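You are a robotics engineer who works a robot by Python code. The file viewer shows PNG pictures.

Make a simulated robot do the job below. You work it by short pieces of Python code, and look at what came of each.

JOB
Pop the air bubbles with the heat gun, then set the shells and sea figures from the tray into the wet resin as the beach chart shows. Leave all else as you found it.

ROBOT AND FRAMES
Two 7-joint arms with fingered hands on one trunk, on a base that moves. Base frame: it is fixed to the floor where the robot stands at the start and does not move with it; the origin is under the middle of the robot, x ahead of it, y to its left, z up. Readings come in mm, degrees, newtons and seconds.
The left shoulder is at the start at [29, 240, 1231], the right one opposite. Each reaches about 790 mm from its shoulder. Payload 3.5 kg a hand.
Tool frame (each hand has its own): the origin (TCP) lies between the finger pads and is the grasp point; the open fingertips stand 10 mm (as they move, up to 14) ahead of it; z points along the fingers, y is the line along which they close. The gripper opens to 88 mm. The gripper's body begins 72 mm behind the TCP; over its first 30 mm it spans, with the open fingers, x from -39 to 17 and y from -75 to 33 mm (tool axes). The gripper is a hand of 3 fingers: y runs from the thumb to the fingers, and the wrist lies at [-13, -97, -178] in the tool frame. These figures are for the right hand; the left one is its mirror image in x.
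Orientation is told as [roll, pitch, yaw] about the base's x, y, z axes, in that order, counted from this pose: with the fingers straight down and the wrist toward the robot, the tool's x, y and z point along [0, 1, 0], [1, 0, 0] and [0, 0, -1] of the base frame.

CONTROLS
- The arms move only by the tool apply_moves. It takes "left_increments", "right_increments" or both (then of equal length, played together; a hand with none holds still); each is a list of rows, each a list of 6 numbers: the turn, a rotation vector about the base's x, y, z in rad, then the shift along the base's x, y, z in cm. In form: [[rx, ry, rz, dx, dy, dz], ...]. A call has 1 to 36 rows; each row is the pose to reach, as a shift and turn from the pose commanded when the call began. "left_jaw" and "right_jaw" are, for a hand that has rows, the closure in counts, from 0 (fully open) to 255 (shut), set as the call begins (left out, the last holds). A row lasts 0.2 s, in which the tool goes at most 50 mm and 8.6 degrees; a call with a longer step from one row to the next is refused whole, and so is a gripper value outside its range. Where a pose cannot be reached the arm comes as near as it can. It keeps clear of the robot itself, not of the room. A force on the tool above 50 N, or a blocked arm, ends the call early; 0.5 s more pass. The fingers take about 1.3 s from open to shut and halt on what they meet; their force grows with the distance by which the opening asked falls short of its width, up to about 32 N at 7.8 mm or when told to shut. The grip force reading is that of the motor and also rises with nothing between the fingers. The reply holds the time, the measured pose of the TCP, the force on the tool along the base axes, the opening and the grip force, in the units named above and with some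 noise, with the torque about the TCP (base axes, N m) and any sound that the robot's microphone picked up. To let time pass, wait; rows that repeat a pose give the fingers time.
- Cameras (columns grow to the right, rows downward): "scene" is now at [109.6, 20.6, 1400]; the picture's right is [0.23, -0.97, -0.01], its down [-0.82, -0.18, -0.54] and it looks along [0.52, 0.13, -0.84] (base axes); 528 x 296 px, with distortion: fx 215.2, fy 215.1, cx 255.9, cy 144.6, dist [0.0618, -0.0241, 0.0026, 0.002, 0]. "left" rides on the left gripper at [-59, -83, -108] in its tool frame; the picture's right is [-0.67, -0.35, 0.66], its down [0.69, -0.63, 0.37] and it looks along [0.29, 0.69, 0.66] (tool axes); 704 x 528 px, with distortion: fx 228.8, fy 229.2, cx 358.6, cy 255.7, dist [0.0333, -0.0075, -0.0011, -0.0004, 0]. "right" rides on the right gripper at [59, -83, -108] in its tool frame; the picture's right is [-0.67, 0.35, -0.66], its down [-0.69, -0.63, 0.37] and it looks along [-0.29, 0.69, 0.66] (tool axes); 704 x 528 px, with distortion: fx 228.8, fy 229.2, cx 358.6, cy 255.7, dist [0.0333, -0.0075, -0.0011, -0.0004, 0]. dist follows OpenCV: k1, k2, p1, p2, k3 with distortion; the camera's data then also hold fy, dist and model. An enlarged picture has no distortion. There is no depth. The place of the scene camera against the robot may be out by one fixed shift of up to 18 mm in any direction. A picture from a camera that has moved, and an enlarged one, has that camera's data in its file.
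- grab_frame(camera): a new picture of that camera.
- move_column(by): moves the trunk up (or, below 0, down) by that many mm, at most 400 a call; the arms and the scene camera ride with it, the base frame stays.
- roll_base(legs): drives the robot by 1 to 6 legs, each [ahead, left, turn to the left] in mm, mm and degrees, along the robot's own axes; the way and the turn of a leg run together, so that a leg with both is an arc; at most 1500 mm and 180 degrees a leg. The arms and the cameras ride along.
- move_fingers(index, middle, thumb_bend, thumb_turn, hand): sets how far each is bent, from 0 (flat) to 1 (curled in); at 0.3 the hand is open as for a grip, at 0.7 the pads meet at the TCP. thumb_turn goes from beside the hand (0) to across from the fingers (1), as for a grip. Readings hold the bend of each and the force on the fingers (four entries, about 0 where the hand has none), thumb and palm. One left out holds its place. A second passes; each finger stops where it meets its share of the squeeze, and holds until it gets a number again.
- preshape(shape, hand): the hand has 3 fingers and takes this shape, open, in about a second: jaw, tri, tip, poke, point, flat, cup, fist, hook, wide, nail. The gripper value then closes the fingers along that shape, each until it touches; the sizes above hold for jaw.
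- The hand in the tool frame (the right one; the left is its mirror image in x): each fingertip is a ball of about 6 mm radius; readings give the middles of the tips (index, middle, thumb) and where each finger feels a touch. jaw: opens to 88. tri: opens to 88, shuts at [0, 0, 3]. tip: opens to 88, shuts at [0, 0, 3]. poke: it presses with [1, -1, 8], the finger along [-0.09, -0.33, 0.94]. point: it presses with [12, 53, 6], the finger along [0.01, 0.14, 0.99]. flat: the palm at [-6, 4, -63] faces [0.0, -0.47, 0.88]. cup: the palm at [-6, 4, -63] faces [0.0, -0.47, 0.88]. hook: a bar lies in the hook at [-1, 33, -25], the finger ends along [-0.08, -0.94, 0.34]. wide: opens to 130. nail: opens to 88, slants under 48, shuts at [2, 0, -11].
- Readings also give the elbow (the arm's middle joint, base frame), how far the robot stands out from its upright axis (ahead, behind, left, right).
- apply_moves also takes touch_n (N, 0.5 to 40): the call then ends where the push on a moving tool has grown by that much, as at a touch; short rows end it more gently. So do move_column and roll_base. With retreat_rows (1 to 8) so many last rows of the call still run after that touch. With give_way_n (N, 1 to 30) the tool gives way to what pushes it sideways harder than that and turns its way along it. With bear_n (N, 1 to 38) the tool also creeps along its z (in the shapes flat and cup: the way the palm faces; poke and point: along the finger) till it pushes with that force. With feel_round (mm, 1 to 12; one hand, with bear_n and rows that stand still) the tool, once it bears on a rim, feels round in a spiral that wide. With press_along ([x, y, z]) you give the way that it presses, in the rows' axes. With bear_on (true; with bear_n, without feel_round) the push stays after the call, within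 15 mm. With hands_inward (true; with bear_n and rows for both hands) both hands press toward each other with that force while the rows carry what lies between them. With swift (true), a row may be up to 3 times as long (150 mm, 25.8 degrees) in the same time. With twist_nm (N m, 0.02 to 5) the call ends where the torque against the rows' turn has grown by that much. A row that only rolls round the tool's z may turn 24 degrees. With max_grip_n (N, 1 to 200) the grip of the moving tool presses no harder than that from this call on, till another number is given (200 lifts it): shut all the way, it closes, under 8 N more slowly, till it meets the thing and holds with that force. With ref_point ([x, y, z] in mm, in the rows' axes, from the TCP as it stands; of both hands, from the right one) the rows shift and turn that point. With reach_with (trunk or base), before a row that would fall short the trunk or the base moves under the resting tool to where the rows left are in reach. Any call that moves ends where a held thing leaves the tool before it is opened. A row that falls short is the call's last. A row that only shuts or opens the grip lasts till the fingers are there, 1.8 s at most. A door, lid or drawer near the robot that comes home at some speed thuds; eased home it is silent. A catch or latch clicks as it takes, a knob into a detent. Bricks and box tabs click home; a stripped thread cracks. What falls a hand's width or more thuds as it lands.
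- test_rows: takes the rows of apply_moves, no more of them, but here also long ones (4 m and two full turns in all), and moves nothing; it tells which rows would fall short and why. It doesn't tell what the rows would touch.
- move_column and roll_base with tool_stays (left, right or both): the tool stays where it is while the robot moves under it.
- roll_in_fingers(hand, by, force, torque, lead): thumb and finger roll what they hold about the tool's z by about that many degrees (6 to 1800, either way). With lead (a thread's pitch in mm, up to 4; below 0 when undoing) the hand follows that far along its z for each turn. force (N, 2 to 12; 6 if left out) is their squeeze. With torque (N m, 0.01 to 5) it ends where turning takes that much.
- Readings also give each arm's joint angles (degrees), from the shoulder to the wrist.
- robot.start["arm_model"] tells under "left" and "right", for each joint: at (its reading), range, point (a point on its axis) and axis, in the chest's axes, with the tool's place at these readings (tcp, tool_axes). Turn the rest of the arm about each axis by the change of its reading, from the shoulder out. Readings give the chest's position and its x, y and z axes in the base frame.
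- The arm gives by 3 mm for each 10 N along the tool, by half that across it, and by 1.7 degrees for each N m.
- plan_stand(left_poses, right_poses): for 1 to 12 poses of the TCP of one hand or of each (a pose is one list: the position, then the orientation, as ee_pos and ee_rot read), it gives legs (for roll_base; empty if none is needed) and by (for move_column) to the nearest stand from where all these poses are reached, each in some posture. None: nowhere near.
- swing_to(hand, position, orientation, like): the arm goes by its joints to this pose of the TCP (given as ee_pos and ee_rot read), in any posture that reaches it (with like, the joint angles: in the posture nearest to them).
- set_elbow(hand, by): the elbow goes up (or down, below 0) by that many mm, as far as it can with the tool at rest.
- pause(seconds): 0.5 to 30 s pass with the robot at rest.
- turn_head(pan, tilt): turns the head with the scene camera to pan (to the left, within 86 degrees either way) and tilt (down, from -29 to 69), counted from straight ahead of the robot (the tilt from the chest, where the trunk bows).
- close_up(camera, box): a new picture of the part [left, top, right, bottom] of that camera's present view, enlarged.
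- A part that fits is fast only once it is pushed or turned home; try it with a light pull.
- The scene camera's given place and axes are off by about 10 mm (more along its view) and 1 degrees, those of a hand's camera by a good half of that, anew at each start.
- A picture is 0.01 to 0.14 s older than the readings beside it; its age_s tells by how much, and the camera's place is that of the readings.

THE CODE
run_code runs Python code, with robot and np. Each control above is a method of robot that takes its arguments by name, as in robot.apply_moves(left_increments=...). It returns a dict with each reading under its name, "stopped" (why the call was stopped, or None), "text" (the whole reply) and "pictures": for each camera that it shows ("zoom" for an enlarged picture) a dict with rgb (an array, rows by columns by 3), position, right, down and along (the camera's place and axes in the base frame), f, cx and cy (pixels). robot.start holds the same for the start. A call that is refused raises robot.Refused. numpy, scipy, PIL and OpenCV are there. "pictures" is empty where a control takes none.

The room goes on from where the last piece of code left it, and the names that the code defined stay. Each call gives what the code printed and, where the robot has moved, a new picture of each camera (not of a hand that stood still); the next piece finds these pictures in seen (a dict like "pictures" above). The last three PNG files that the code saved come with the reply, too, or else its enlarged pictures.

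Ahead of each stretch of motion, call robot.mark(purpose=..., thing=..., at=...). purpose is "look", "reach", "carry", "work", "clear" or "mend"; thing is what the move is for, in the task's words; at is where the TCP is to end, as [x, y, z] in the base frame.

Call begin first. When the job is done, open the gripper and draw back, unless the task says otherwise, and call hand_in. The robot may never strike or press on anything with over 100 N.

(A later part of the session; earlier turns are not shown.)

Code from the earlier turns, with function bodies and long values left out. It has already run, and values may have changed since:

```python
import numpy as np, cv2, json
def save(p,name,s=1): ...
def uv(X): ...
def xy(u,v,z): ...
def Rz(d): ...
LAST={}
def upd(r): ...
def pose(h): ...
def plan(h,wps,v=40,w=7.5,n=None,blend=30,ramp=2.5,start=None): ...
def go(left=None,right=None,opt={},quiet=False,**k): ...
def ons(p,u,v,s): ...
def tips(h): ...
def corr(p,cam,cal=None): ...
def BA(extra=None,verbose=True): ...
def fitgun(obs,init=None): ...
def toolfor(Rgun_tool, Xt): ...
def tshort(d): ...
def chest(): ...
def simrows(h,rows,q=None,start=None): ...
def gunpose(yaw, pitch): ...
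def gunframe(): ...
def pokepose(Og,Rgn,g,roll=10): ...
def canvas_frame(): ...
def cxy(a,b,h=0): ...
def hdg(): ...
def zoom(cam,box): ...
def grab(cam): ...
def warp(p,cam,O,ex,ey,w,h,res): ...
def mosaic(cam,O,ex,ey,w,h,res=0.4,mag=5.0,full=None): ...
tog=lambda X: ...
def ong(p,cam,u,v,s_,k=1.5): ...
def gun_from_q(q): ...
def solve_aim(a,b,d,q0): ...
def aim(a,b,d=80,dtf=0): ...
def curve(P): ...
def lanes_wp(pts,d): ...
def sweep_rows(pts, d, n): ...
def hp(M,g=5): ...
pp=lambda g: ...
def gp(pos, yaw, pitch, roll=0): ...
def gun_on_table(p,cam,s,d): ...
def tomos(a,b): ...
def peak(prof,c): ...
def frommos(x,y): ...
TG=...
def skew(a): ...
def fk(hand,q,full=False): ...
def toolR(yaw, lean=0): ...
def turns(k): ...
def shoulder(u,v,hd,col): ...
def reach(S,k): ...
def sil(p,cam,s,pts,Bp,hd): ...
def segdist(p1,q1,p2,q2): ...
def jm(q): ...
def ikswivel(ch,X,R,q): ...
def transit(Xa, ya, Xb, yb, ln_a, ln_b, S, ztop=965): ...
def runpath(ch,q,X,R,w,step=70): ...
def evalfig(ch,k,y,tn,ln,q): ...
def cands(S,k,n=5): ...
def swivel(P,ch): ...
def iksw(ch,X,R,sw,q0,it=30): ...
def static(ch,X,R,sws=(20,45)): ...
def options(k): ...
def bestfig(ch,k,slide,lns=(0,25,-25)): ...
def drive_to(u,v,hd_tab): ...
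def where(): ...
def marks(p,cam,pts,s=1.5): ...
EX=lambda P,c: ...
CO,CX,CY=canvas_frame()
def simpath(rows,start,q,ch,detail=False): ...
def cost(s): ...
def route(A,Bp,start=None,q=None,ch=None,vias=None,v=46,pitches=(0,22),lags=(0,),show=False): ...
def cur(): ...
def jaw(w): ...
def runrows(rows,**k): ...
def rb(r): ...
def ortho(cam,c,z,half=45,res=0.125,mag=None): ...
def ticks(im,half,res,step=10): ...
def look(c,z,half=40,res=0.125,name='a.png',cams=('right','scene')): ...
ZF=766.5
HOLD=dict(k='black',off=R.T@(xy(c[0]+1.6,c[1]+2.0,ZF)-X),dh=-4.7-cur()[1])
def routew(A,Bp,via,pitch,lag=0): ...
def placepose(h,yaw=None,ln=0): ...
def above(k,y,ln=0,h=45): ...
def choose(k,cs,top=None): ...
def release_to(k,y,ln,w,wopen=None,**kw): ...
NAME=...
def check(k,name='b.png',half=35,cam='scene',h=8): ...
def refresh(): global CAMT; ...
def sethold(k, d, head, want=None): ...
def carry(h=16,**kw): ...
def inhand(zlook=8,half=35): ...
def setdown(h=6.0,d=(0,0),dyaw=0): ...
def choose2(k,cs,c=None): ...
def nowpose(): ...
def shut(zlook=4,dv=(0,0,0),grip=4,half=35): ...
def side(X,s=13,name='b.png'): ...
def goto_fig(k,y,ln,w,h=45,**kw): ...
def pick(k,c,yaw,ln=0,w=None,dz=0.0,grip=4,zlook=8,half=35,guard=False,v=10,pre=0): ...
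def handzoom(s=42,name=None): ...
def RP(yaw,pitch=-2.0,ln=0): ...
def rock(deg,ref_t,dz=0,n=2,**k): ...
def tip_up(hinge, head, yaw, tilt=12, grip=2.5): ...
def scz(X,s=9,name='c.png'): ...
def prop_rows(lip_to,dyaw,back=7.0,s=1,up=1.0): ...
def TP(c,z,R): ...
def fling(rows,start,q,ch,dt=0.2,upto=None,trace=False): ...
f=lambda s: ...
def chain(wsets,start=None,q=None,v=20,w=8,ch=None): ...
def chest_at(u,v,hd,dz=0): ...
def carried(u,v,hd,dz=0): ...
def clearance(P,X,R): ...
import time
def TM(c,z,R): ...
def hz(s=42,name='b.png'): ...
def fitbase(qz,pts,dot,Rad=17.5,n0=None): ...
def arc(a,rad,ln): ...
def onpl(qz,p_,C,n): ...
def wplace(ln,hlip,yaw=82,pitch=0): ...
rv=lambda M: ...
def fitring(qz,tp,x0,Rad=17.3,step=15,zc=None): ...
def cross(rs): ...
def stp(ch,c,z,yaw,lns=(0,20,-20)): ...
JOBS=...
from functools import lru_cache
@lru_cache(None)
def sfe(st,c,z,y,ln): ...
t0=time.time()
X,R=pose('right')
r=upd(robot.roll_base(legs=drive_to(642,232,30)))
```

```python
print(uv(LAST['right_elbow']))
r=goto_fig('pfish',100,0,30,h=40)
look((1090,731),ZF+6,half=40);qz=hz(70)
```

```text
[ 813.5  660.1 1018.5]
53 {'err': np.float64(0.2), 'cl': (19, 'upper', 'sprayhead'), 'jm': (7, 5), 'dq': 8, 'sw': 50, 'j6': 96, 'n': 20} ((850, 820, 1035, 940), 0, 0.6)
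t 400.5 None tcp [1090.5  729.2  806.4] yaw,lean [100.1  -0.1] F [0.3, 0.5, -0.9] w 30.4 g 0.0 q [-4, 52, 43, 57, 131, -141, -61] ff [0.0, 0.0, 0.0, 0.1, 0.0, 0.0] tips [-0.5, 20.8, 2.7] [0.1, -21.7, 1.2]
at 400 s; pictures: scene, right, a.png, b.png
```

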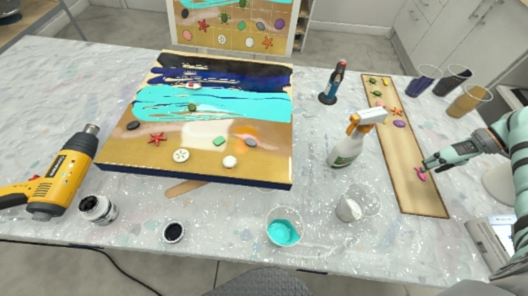

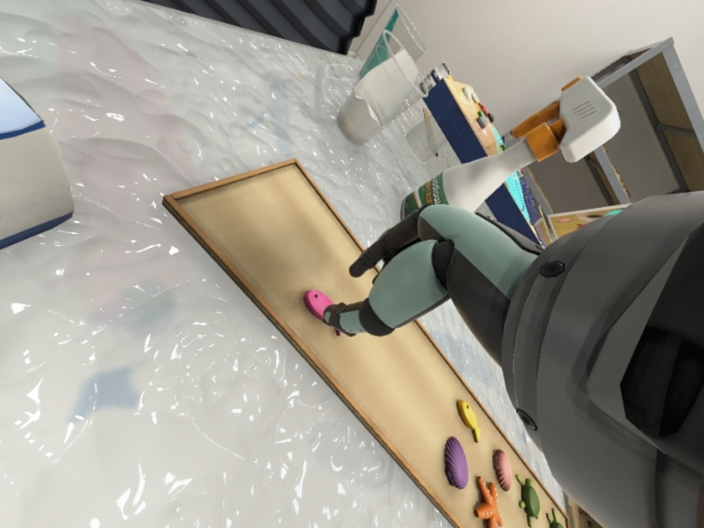

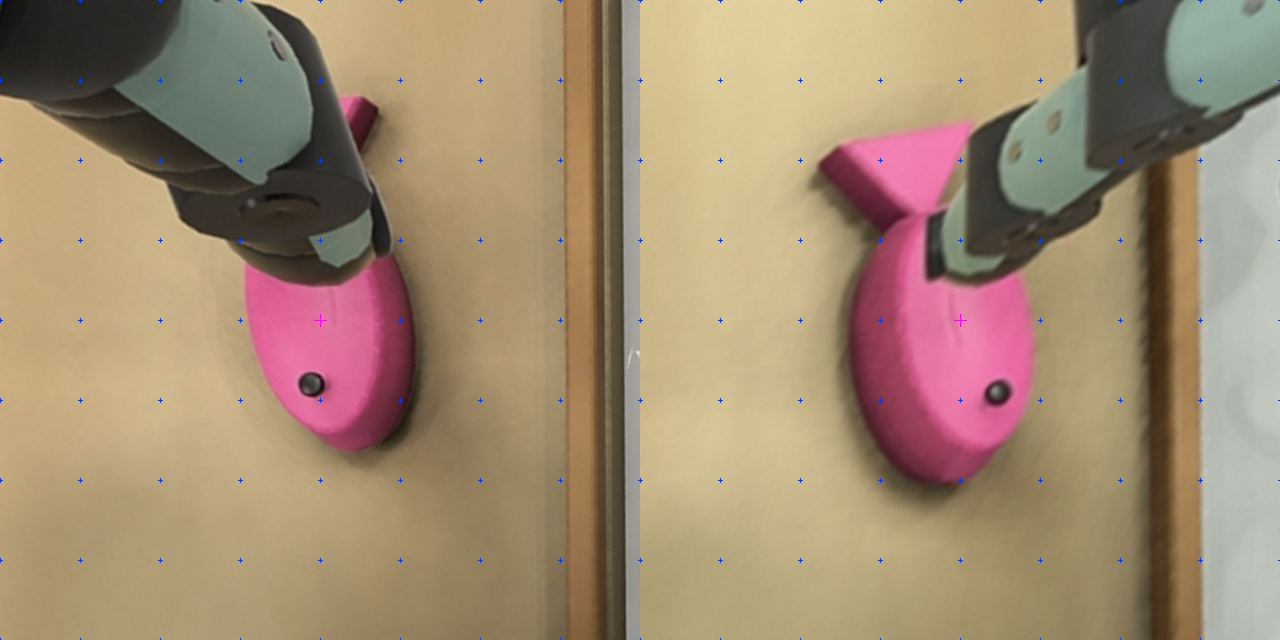

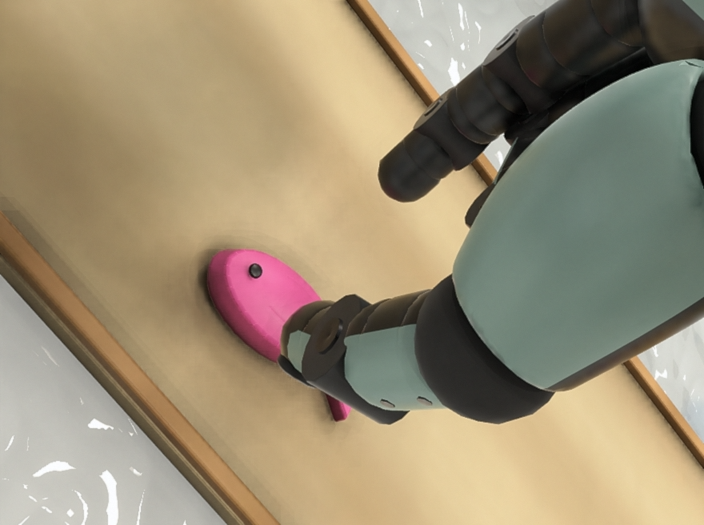

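```python
r=pick('pfish',(1090.0,731.5),99,0,w=None,dz=-0.4,grip=4,zlook=7);qz=hz(42)
```

```text
t 402.6 None tcp [1089.   732.1  775.8] yaw,lean [99.1  0. ] F [0.9, -0.1, 0.8] w 30.4 g 0.1 q [0, 50, 44, 52, 122, -138, -68] ff [1.2, 0.0, 0.0, 0.0, 0.0, 0.0] tips [-0.5, 20.8, 2.7] [0.1, -21.7, 1.2] right_touch: [[3.0, 22.1, 10.2], -, -]
t 404.1 None tcp [1089.   732.   776.2] yaw,lean [99.   0.1] F [-0.3, -0.9, 2.5] w 11.0 g 4.5 q [0, 50, 44, 52, 122, -138, -68] ff [4.7, 0.1, 0.0, 0.0, 4.2, 0.0] tips [0.6, 10.2, 4.1] [0.0, -15.4, 2.9] right_touch: [[0.6, 7.7, 6.2], -, [-0.2, -10.1, 4.4]]
at 404 s; pictures: scene, right, a.png, b.png
```

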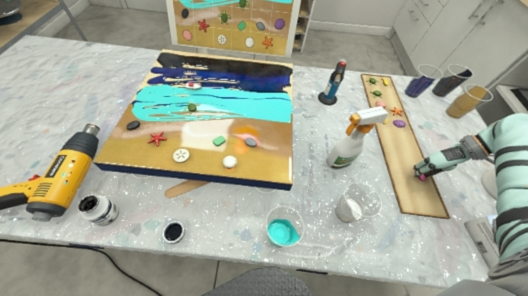

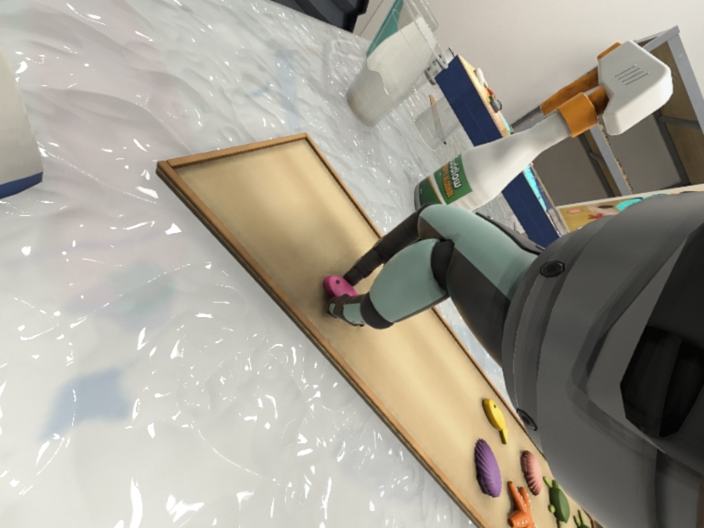

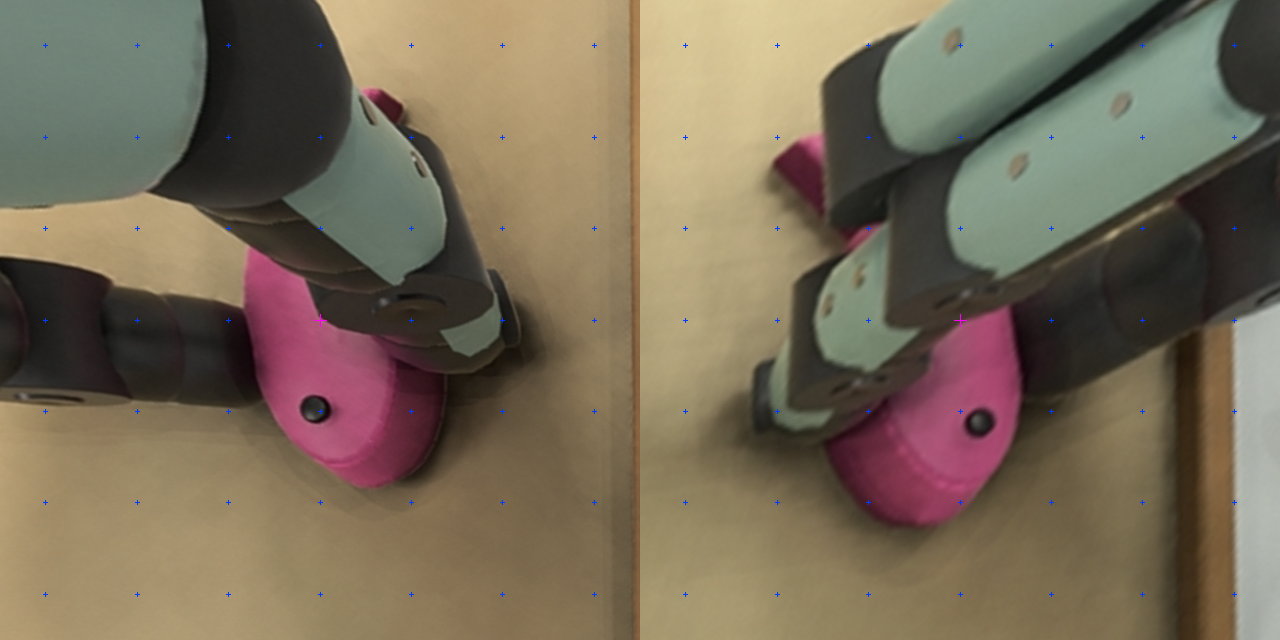

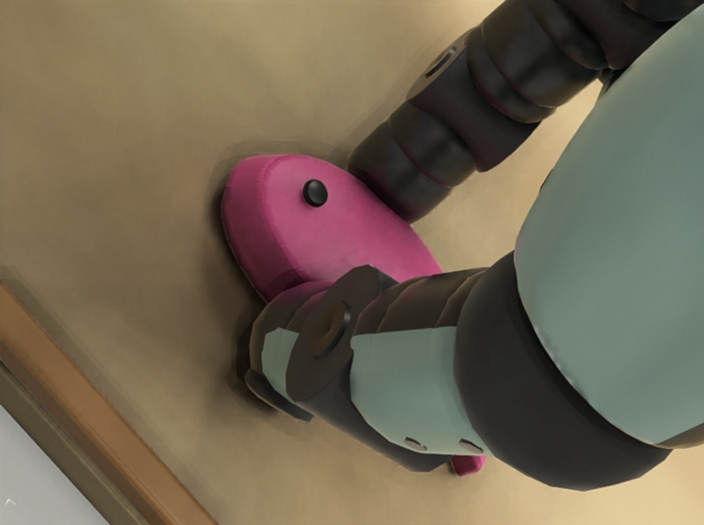

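```python
sethold('pfish',(1.7,0),-80,want=18)
def lift(h=12):
    robot.mark(purpose='carry',thing=NAME[HOLD['k']],at=[float(x) for x in placepose(5.5)[0]])
    r=upd(robot.apply_moves(right_increments=[[0,0,0,0,0,h/10*z] for z in(.2,.6,1)]));rb(r)
    T=r['right_touch'];F=r['right_fingertips']
    try: d=[np.array(T[i],float)-np.array(F[i]) for i in(0,2)]
    except Exception as e: print('no touch',T);return False
    print('touch offsets',d);return all(x[2]<2.6 for x in d) and min(r['right_finger forces'][0],r['right_finger forces'][4])>1.5
if lift():
    r=carry(h=16,v=34);inhand(7)
else: hz(42)
```

```text
{'k': 'pfish', 'off': array([ 0.3, -2. ,  9.7]), 'yaw': np.float64(17.399999999999977), 'ln': np.float64(0.1000001523085939)}
t 405.0 None tcp [1088.2  730.3  787.6] yaw,lean [99.1  0.1] F [0.1, 0.0, -0.1] w 13.4 g 3.6 q [-1, 51, 43, 54, 126, -138, -65] ff [3.8, 0.1, 0.0, 0.1, 3.9, 0.1] tips [1.3, 9.7, 2.9] [-0.2, -14.3, 1.8] right_touch: [[1.1, 5.8, 4.2], -, [-0.2, -10.3, 3.5]]
touch offsets [array([-0.2, -3.9,  1.3]), array([0. , 4. , 1.7])]
49 {'err': np.float64(0.3), 'cl': (23, 'fore', 'towel'), 'jm': (16, 5), 'dq': 12, 'sw': 51, 'j6': 83, 'n': 32} ((850, 880, 1015, 930), 0, 0.6)
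t 412.1 stopped in row 33 (right hand): the held thing left the tool; the commanded pose is now the measured one tcp [320.7 813.7 904. ] yaw,lean [18.3 -0.1] F [-0.5, 0.8, 0.4] w 0.2 g 0.7 q [75, 6, -39, 45, 42, -88, 82] ff [0.0, 0.0, 0.0, 0.0, 0.1, 0.1] tips [1.4, 3.0, 4.4] [0.0, -8.5, 3.2]
predicted [321.  811.7 894.3] target [316.7 809.2 870. ]
at 412 s; pictures: scene, right, a.png, b.png
```

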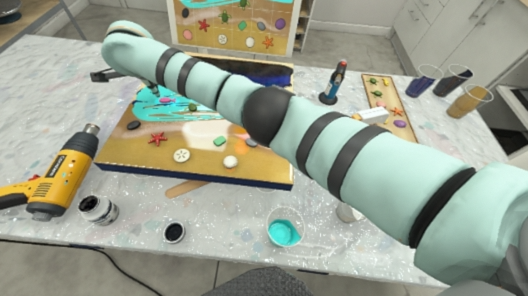

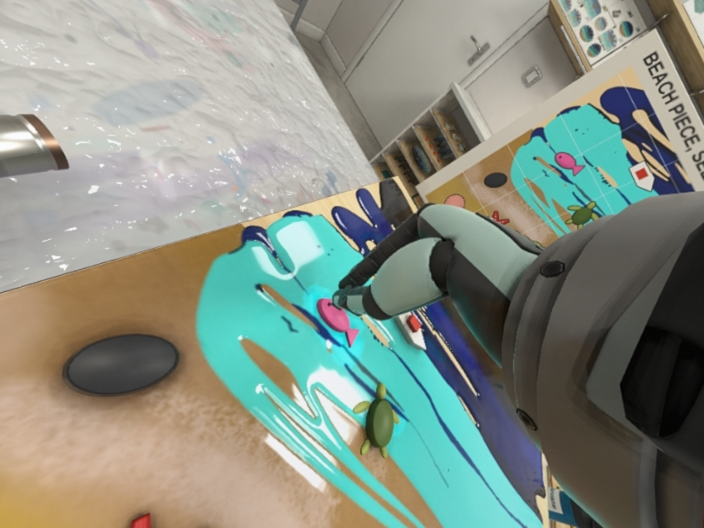

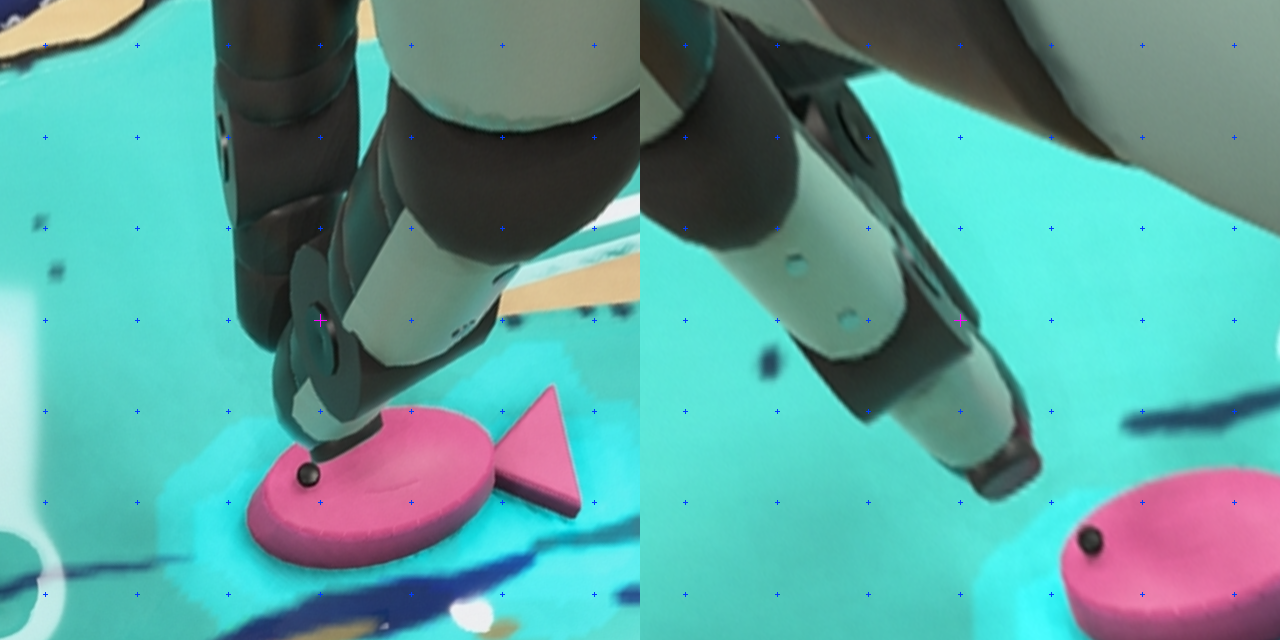

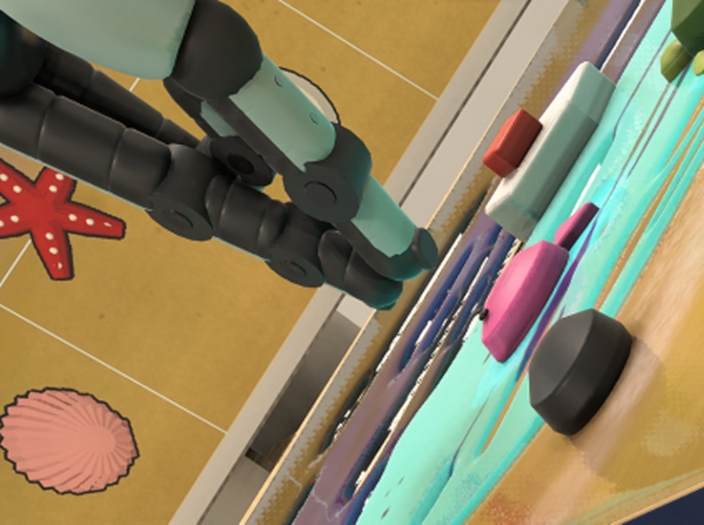

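```python
a=check('pfish',None,cam='right',h=6,half=40);b=check('pfish',None,cam='scene',h=6,half=40);save(np.vstack([a,b]),'a.png')
```

```text
at 412 s; pictures: a.png
```

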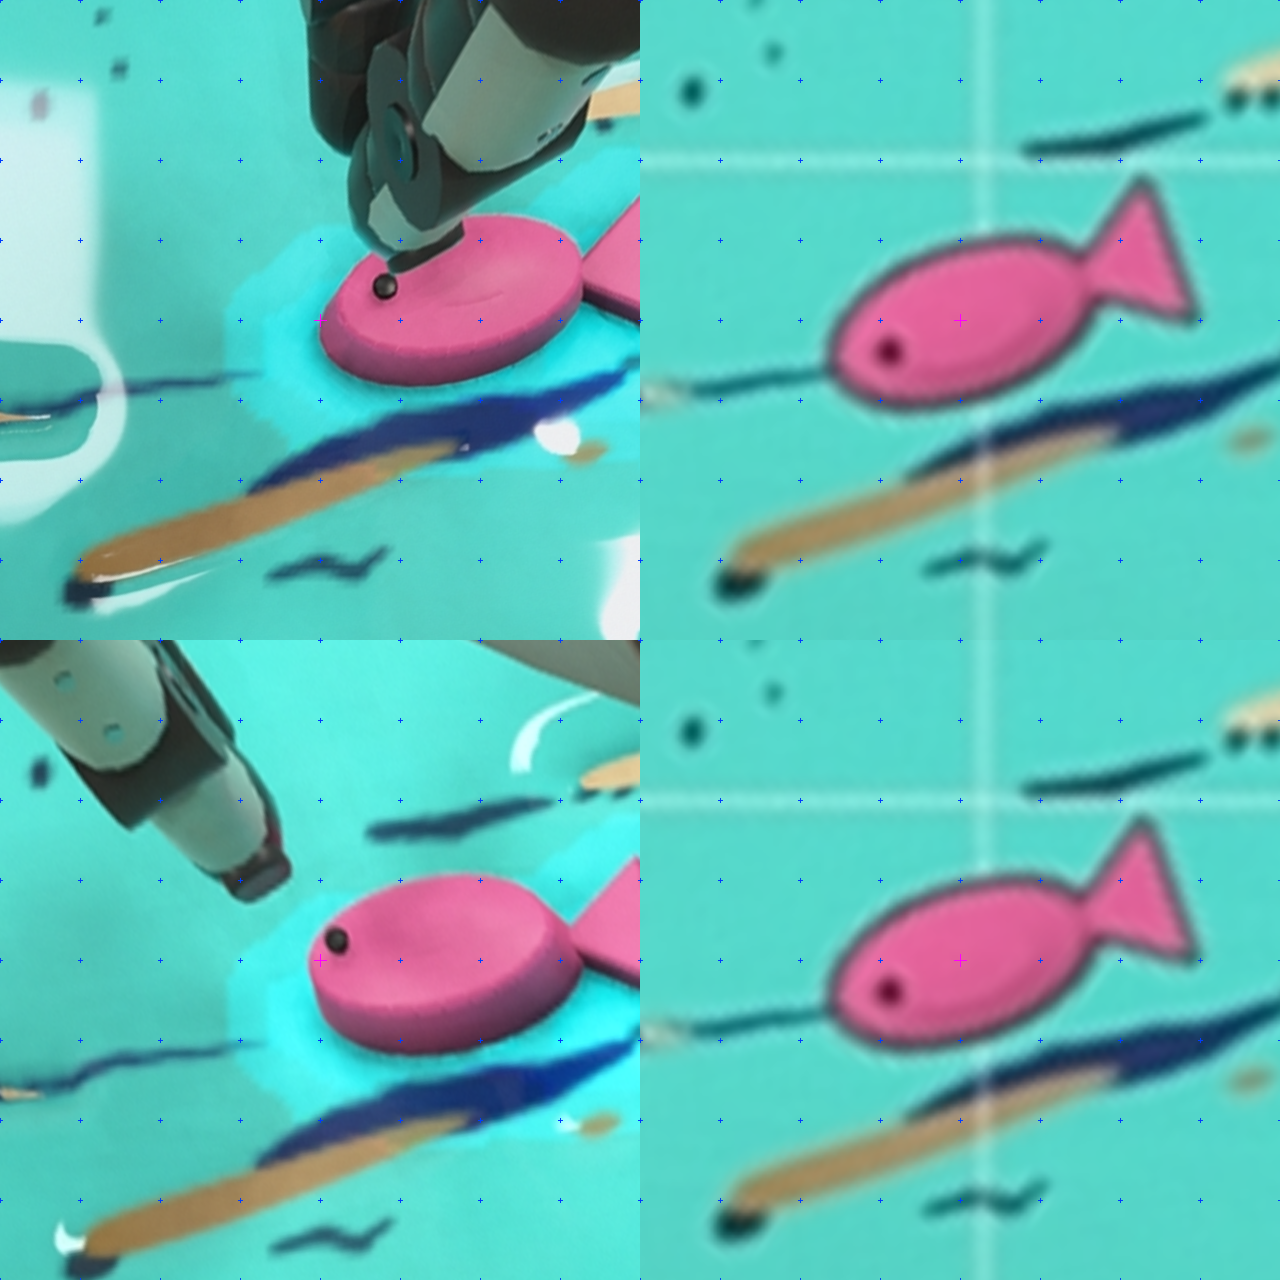

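```python
cf=uv(cxy(73.4+16.2,208.8+1.0));Rk=RP(13.5,-1,0);MID=np.array([0,-.4,3.]);Xk=xy(cf[0],cf[1],879.2)-Rk@MID
robot.mark(purpose='mend',thing=NAME['pfish'],at=[float(x) for x in Xk])
r=go(right=[(Xk+[0,0,16],Rk),(Xk,Rk)],v=5,w=4,blend=8,ramp=2,opt=dict(right_jaw=jaw(28),max_grip_n=4),quiet=True);rb(r)
print([uv(t).round(1) for t in tips('right')]);side(Xk,15,'c.png');look(cf[:2],877,half=35,res=35/320)
```

```text
t 414.2 None tcp [333.4 810.4 880.8] yaw,lean [13.4  0.6] F [-0.9, 0.4, 0.2] w 27.0 g 0.0 q [71, 5, -40, 47, 38, -90, 89] ff [0.0, 0.0, 0.1, 0.1, 0.0, 0.0] tips [0.0, 20.2, 3.3] [-0.7, -21.3, 3.0]
[array([328.7, 830.2, 878. ]), array([341. , 808.6, 918.9]), array([339. , 790. , 877.3])]
at 414 s; pictures: scene, right, c.png, a.png
```

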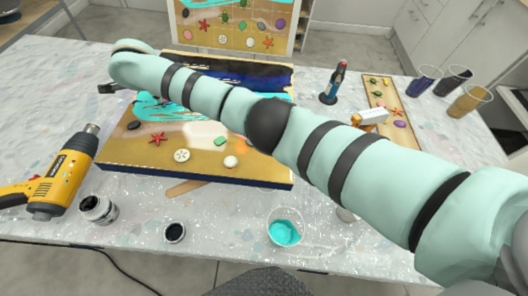

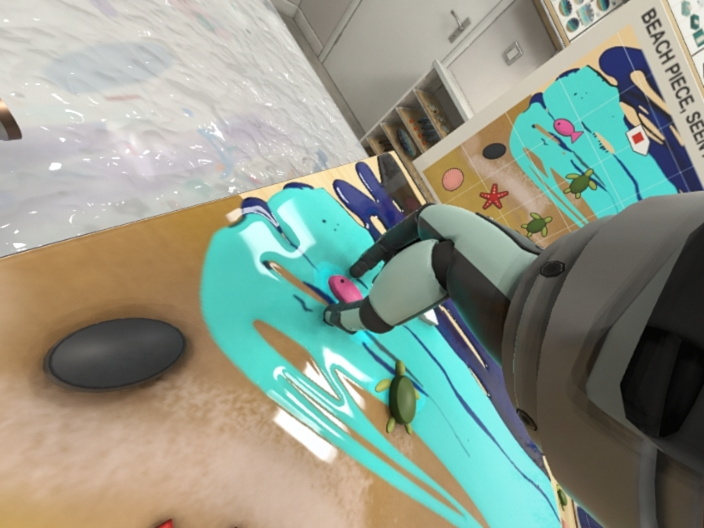

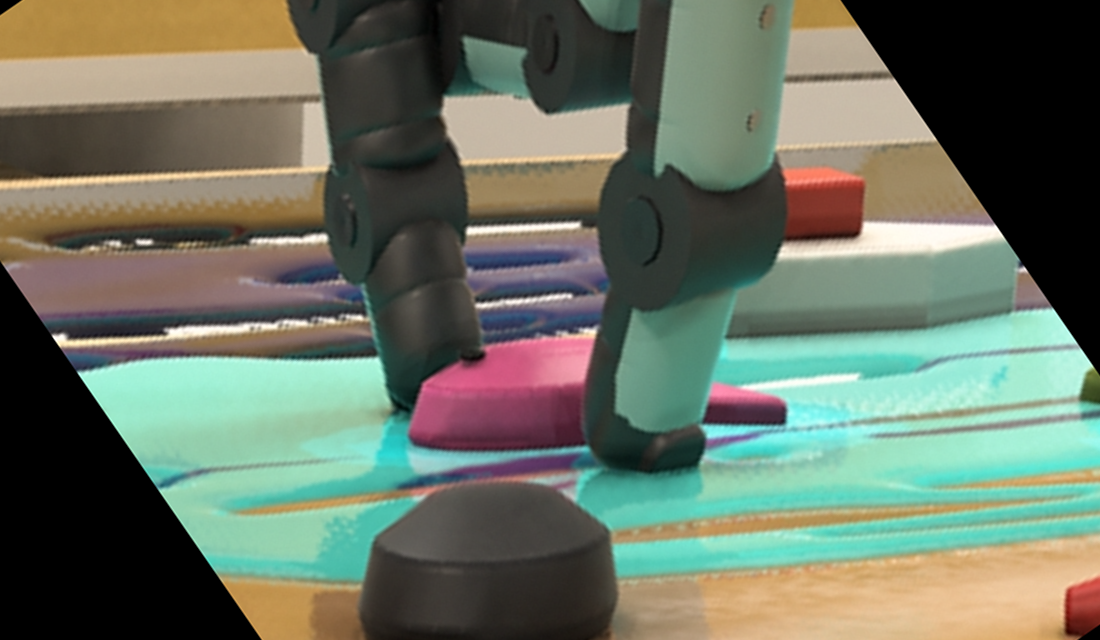

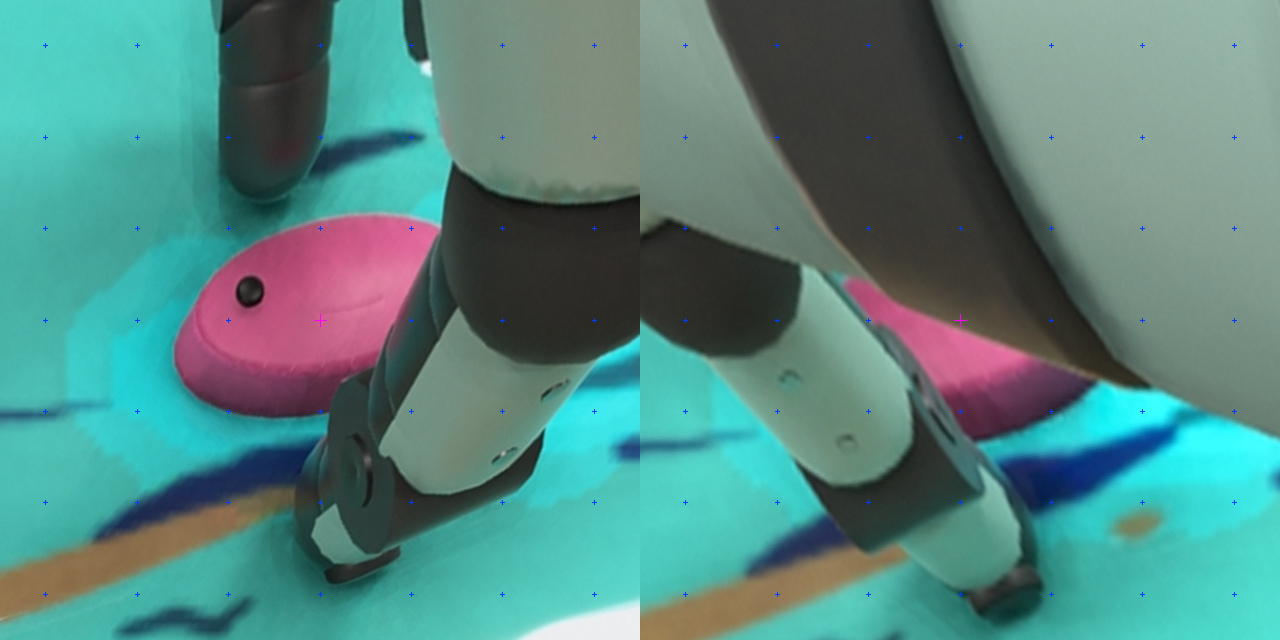

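```python
r=upd(robot.apply_moves(right_increments=[[0,0,0,*map(float,xy(0.3,0.8,0)/10)]]*2,right_jaw=255,max_grip_n=3));rb(r)
if min(r['right_finger forces'][0],r['right_finger forces'][4])<1.0: r=upd(robot.pause(seconds=0.5));rb(r)
X,R=pose('right');R2=Rz(5)@R;d=-(CX*16.0+CY*0.8)
robot.mark(purpose='carry',thing=NAME['pfish'],at=[float(x) for x in X+d])
r=go(right=[(X+[0,0,5],R),(X+d+[0,0,5],R2),(X+d+[0,0,1.2],R2)],v=5,w=4,blend=4,ramp=2,opt=dict(max_grip_n=1.6),quiet=True);rb(r)
a=check('pfish',None,cam='right',h=6,half=40);save(a,'a.png');side(X+d,15,'c.png');pass
```

```text
t 416.4 None tcp [334.1 809.7 882.4] yaw,lean [13.4  0.6] F [-0.5, 0.7, 0.1] w 9.8 g 2.7 q [71, 6, -40, 48, 39, -90, 89] ff [3.3, 0.0, 0.0, 0.0, 3.3, 0.0] tips [0.1, 11.7, 3.0] [0.4, -12.3, 2.9] right_touch: [[0.0, 8.2, 4.3], -, [-0.3, -7.0, 3.7]]
t 418.0 None tcp [318.5 810.1 881.8] yaw,lean [18.4  0.5] F [1.5, -0.7, -1.2] w 10.4 g 1.8 q [74, 4, -41, 43, 39, -84, 82] ff [2.3, 0.0, 0.0, 0.0, 2.5, 0.0] tips [0.1, 11.7, 3.0] [-0.7, -14.1, 3.5] right_touch: [[-0.6, 7.4, 4.6], -, [-0.1, -7.6, 4.4]]
at 418 s; pictures: scene, right, a.png, c.png
```

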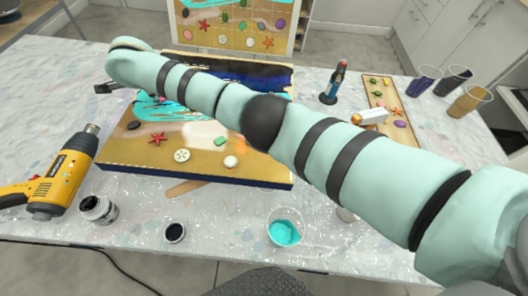

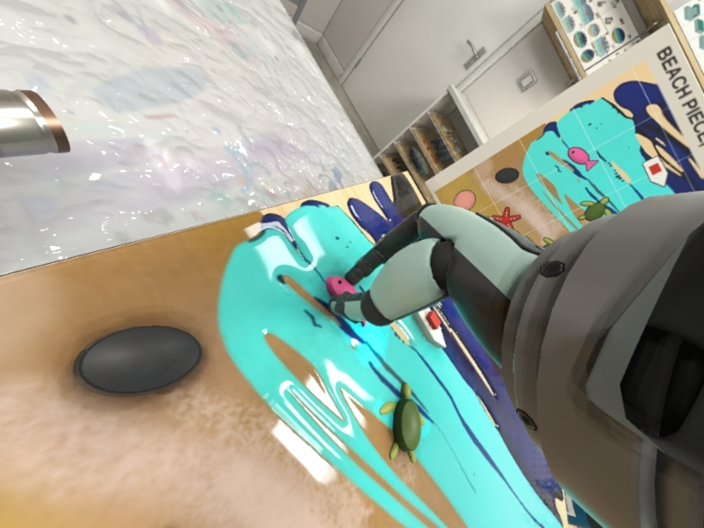

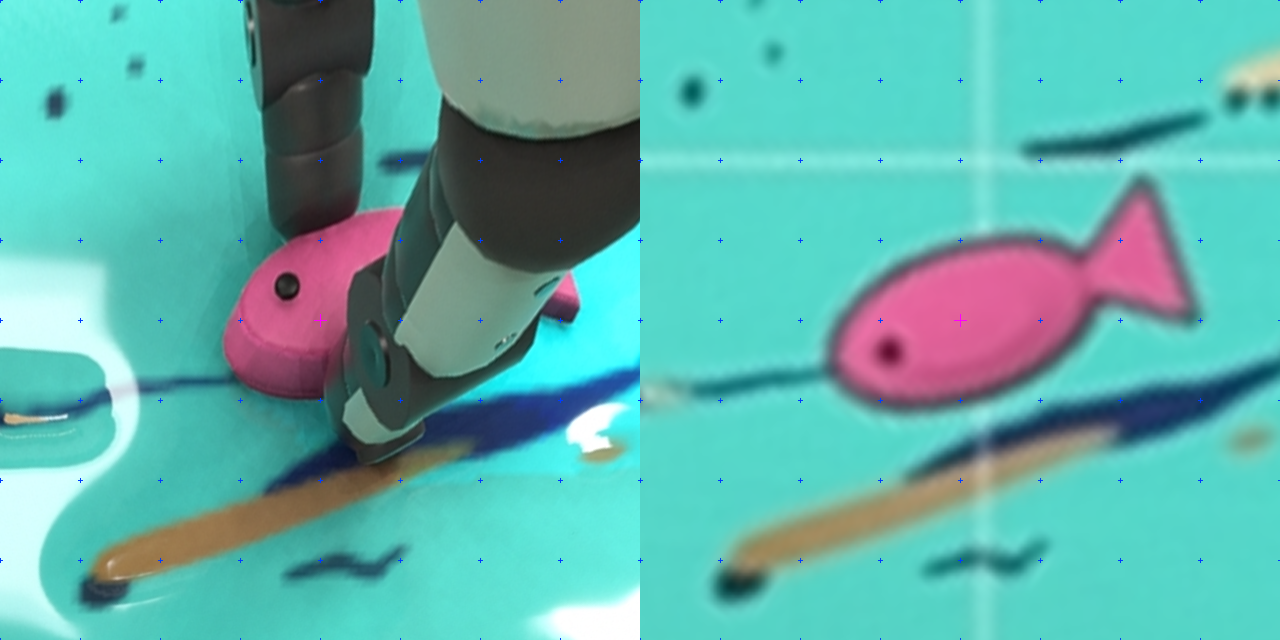

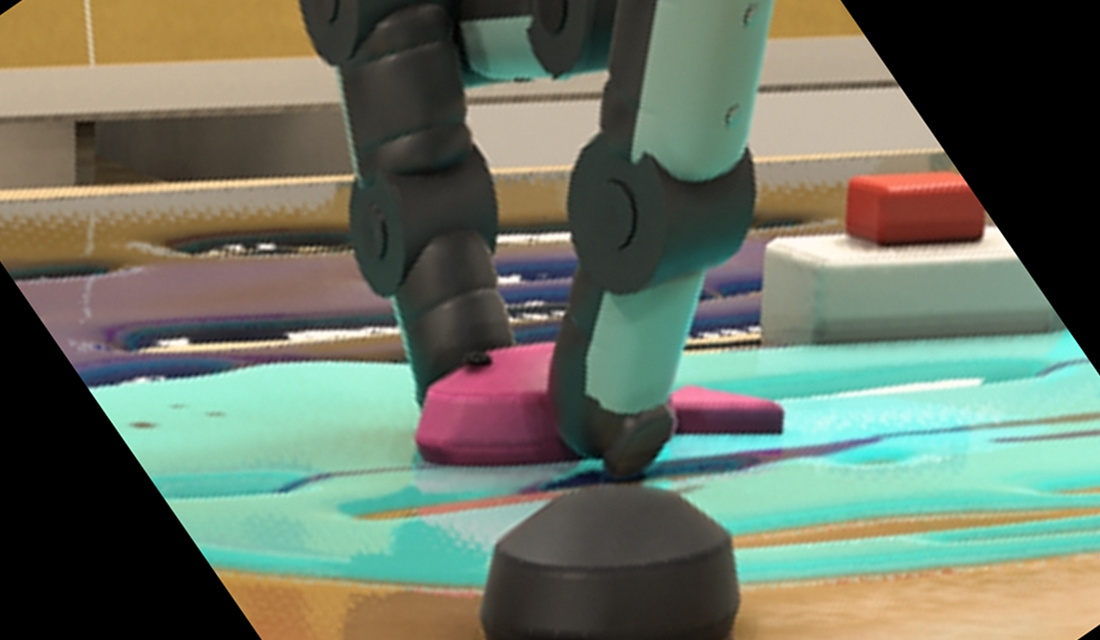

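```python
robot.mark(purpose='clear',thing=NAME['pfish'],at=[float(x) for x in pose('right')[0]+[0,0,40]])
r=upd(robot.apply_moves(right_increments=[[0.]*6],right_jaw=jaw(24),max_grip_n=4));rb(r)
IDX=np.array([0,17.5,3.0])
def TI(c,z,R): return (xy(c[0],c[1],z)-R@IDX,R)
for y0,y1 in((20,10),(20,20),(10,0),(30,30),(30,10)):
    Xa,Ra=TI((1066.5,632),ZF+40,RP(y0,0,0))
    b=route(cur(),(Xa,y0,0),pitches=(0,),lags=(0,));print(y0,y1,f(b[2]),b[3:])
    chain([('down',[TI((1066.5,630),ZF+7,Ra)]),('pull',[TI((1066.5,345),ZF+7,RP(y1,0,0))])],start=(Xa,Ra),q=b[2]['q'],v=14)
```

```text
t 419.2 None tcp [318.9 810.1 881.9] yaw,lean [18.3  0.5] F [0.3, -0.2, -0.5] w 22.0 g 0.1 q [73, 4, -41, 43, 39, -84, 82] ff [0.1, 0.0, 0.1, 0.0, 0.0, 0.1] tips [0.5, 17.5, 4.1] [-0.6, -19.3, 2.8]
20 10 {'err': 0.2, 'cl': (17, 'upper', 'sprayhead'), 'jm': (28, 2), 'dq': 13, 'sw': 30, 'j6': 87, 'n': 25} ((850, 880, 1015, 930), 0, 0)
   down {'err': 0.2, 'cl': (29, 'wrist', 'box'), 'jm': (28, 2), 'dq': 2, 'sw': 27, 'j6': 105, 'n': 5} [ -16.    5.   73.  110.   88. -105.  -22.]
   pull {'err': 0.2, 'cl': (28, 'wrist', 'box'), 'jm': (3, 2), 'dq': 8, 'sw': 82, 'j6': 78, 'n': 23} [-63. -20.  59. 113. 113. -78. -58.]
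20 20 {'err': 0.2, 'cl': (17, 'upper', 'sprayhead'), 'jm': (28, 2), 'dq': 13, 'sw': 30, 'j6': 87, 'n': 25} ((850, 880, 1015, 930), 0, 0)
   down {'err': 0.2, 'cl': (29, 'wrist', 'box'), 'jm': (28, 2), 'dq': 2, 'sw': 27, 'j6': 105, 'n': 5} [ -16.    5.   73.  110.   88. -105.  -22.]
   pull {'err': 0.3, 'cl': (27, 'wrist', 'box'), 'jm': (3, 2), 'dq': 8, 'sw': 70, 'j6': 98, 'n': 23} [-52. -20.  73. 110. 117. -98. -57.]
10 0 {'err': 0.2, 'cl': (17, 'upper', 'sprayhead'), 'jm': (24, 4), 'dq': 13, 'sw': 29, 'j6': 87, 'n': 25} ((850, 880, 1015, 930), 0, 0)
   down {'err': 0.2, 'cl': (36, 'wrist', 'box'), 'jm': (25, 2), 'dq': 3, 'sw': 27, 'j6': 99, 'n': 5} [-16.   2.  72. 114.  80. -99. -15.]
   pull {'err': 12.9, 'cl': (34, 'palm', 'box'), 'jm': (3, 1), 'dq': 9, 'sw': 83, 'j6': 68, 'n': 23} [-63. -20.  58. 113. 109. -73. -50.]
30 30 {'err': 0.3, 'cl': (17, 'upper', 'sprayhead'), 'jm': (28, 2), 'dq': 13, 'sw': 31, 'j6': 87, 'n': 25} ((850, 880, 1015, 930), 0, 0)
   down {'err': 0.2, 'cl': (23, 'wrist', 'box'), 'jm': (32, 2), 'dq': 2, 'sw': 28, 'j6': 111, 'n': 5} [ -16.    9.   73.  105.   95. -111.  -27.]
   pull {'err': 0.2, 'cl': (20, 'wrist', 'box'), 'jm': (5, 2), 'dq': 2, 'sw': 58, 'j6': 111, 'n': 23} [ -41.  -18.   86.  108.  122. -120.  -54.]
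30 10 {'err': 0.3, 'cl': (17, 'upper', 'sprayhead'), 'jm': (28, 2), 'dq': 13, 'sw': 31, 'j6': 87, 'n': 25} ((850, 880, 1015, 930), 0, 0)
   down {'err': 0.2, 'cl': (23, 'wrist', 'box'), 'jm': (32, 2), 'dq': 2, 'sw': 28, 'j6': 111, 'n': 5} [ -16.    9.   73.  105.   95. -111.  -27.]
   pull {'err': 0.3, 'cl': (22, 'wrist', 'box'), 'jm': (3, 2), 'dq': 10, 'sw': 82, 'j6': 78, 'n': 23} [-63. -20.  59. 113. 113. -78. -58.]
at 419 s; pictures: scene, right
```

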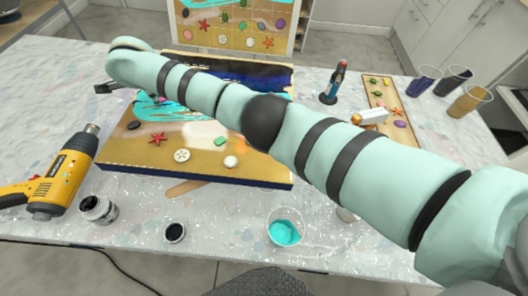

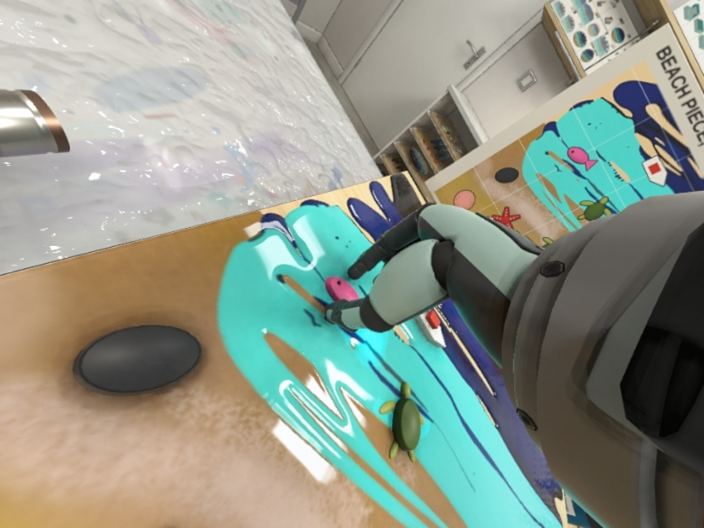

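```python
Xa,Ra=TI((1066.5,631),ZF+24,RP(28,0,0))
b=route(cur(),(Xa,28,0),pitches=(0,12),lags=(-.6,0,.6));print(f(b[2]),b[3:])
assert b[2]['cl'][0]>12
robot.mark(purpose='reach',thing='tray',at=[float(x) for x in TI((1066.5,628),ZF+7,Ra)[0]])
r=runrows(b[1],right_jaw=jaw(26));rb(r);print([uv(t).round(1) for t in tips('right')],uv(LAST['right_elbow']))
look((1066.5,620),ZF+3,half=70,res=70/320)
X,R=pose('right')
rows=plan('right',[TI((1066.5,629),ZF+7,Ra),TI((1066.5,345),ZF+7,Ra)],v=16,blend=2)
print(robot.test_rows(right_increments=rows)['text'][-600:])
```

```text
{'err': 0.3, 'cl': (19, 'upper', 'sprayhead'), 'jm': (17, 4), 'dq': 15, 'sw': 32, 'j6': 87, 'n': 25} ((850, 820, 1035, 940), 12, -0.6)
t 425.2 None tcp [1075.5  616.3  796.3] yaw,lean [27.9 -0.1] F [0.1, -0.3, 0.2] w 23.3 g 0.0 q [-18, 10, 72, 109, 96, -111, -21] ff [0.0, 0.1, 0.1, 0.0, 0.1, 0.0] tips [-0.2, 18.4, 4.1] [-1.3, -19.4, 3.0]
[array([1067. ,  632.6,  792.2]), array([1083.8,  617.1,  835.6]), array([1085.7,  599.7,  793.3])] [957.7 319.3 901.5]
right hand would fall short: row 19, 20, 21 (row 19: the arm would meet the robot's body; short by 15.0 mm and 0.0 degrees; another posture of the arm reaches the last pose; with reach_with the robot looks for a place from which the rows are in reach)
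right fingertips at the last pose, as now bent (base frame): [[578.0, -959.0, 771.0], [566.0, -979.0, 815.0], [548.0, -984.0, 772.0]]
at 425 s; pictures: scene, right, a.png
```

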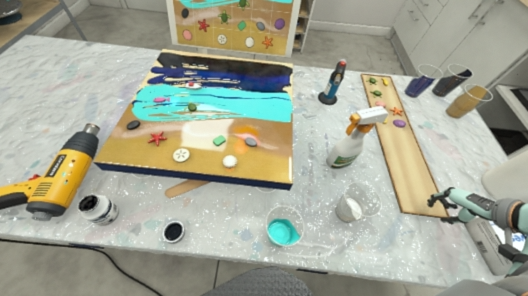

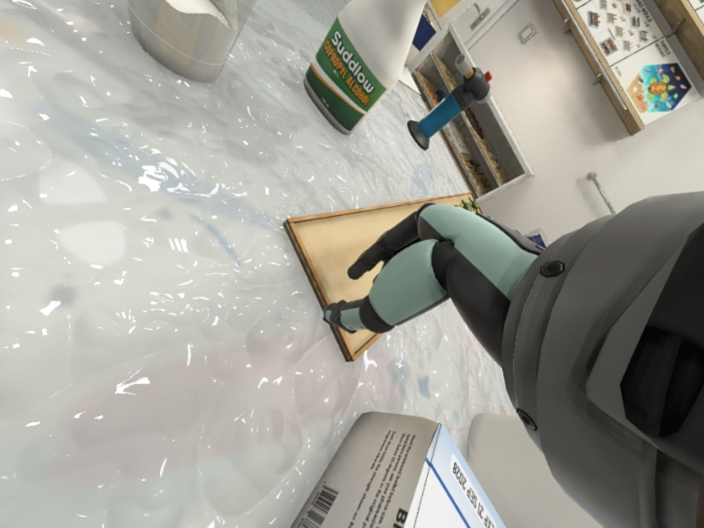

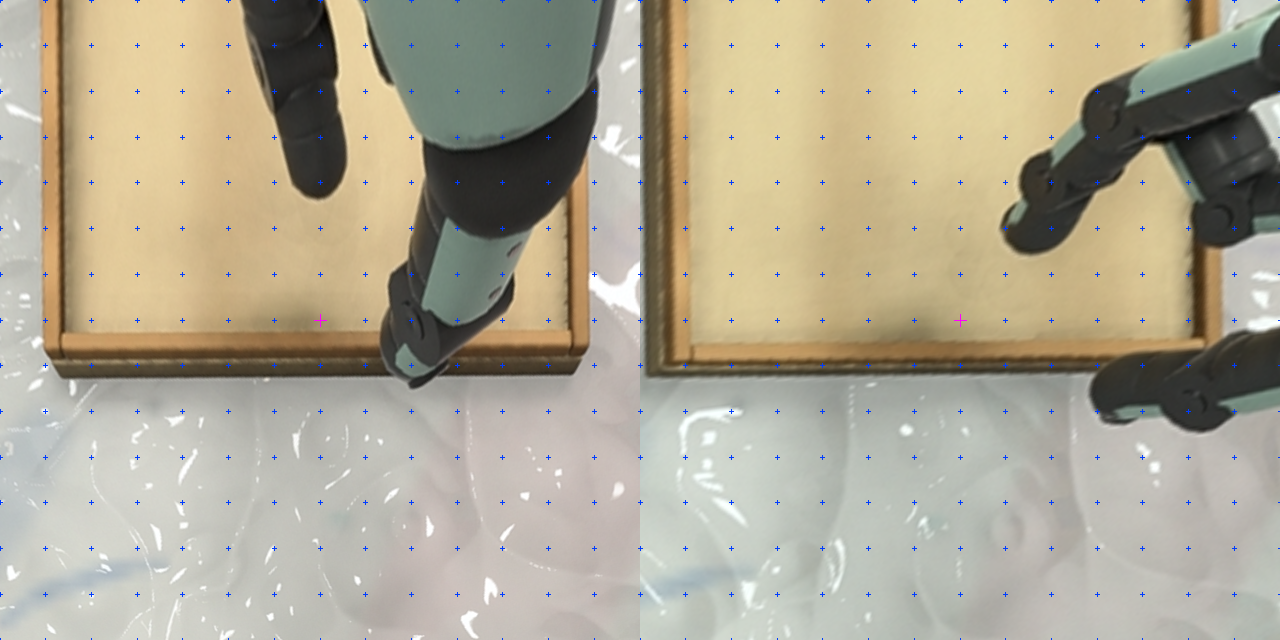

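```python
IDX=np.array([-0.2,18.4,4.1])
for y1 in(40,50):
    rows=plan('right',[TI((1066,627),ZF+7,Ra),TI((1066,340),ZF+7,RP(y1,0,0))],v=16,blend=2);print(y1,robot.test_rows(right_increments=rows)['text'][-600:].split('\n')[0])
r=go(right=[TI((1065.7,627),ZF+12,Ra),TI((1065.7,626),ZF+6.6,Ra)],v=5,ramp=2,blend=4,quiet=True);rb(r)
robot.mark(purpose='work',thing='tray',at=[float(x) for x in TI((1066,340),ZF+7,Ra)[0]])
X,R=pose('right')
r=go(right=[(X+xy(0,-33,0),R)],v=6,ramp=2,opt=dict(touch_n=9),quiet=True);rb(r);print(r.get('right_mean force'))
print([uv(t).round(1) for t in tips('right')])
look((1066.5,600),ZF+3,half=70,res=70/320)
```

```text
40 every row is in reach
50 every row is in reach
t 426.7 None tcp [1073.6  608.7  776. ] yaw,lean [28.3 -0.1] F [0.2, -0.3, 0.3] w 23.3 g 0.1 q [-16, 7, 73, 107, 94, -111, -26] ff [0.6, 0.0, 0.0, 0.1, 0.0, 0.1] tips [-0.2, 18.4, 4.1] [-1.3, -19.4, 3.0] right_touch: [[2.9, 20.6, 11.3], -, -]
t 428.7 None tcp [1073.   576.2  778.4] yaw,lean [28.3 -0.1] F [2.5, 1.0, 3.9] w 25.4 g 0.0 q [-20, 4, 74, 110, 98, -111, -28] ff [5.2, 0.1, 0.0, 0.0, 0.1, 0.1] tips [0.2, 20.7, 3.4] [-1.3, -19.4, 3.0] right_touch: [[1.2, 20.5, 9.1], -, -]
None
[array([1063. ,  594.3,  775. ]), array([1081.4,  577. ,  817.7]), array([1083.4,  559.7,  775.4])]
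at 429 s; pictures: scene, right, a.png
```

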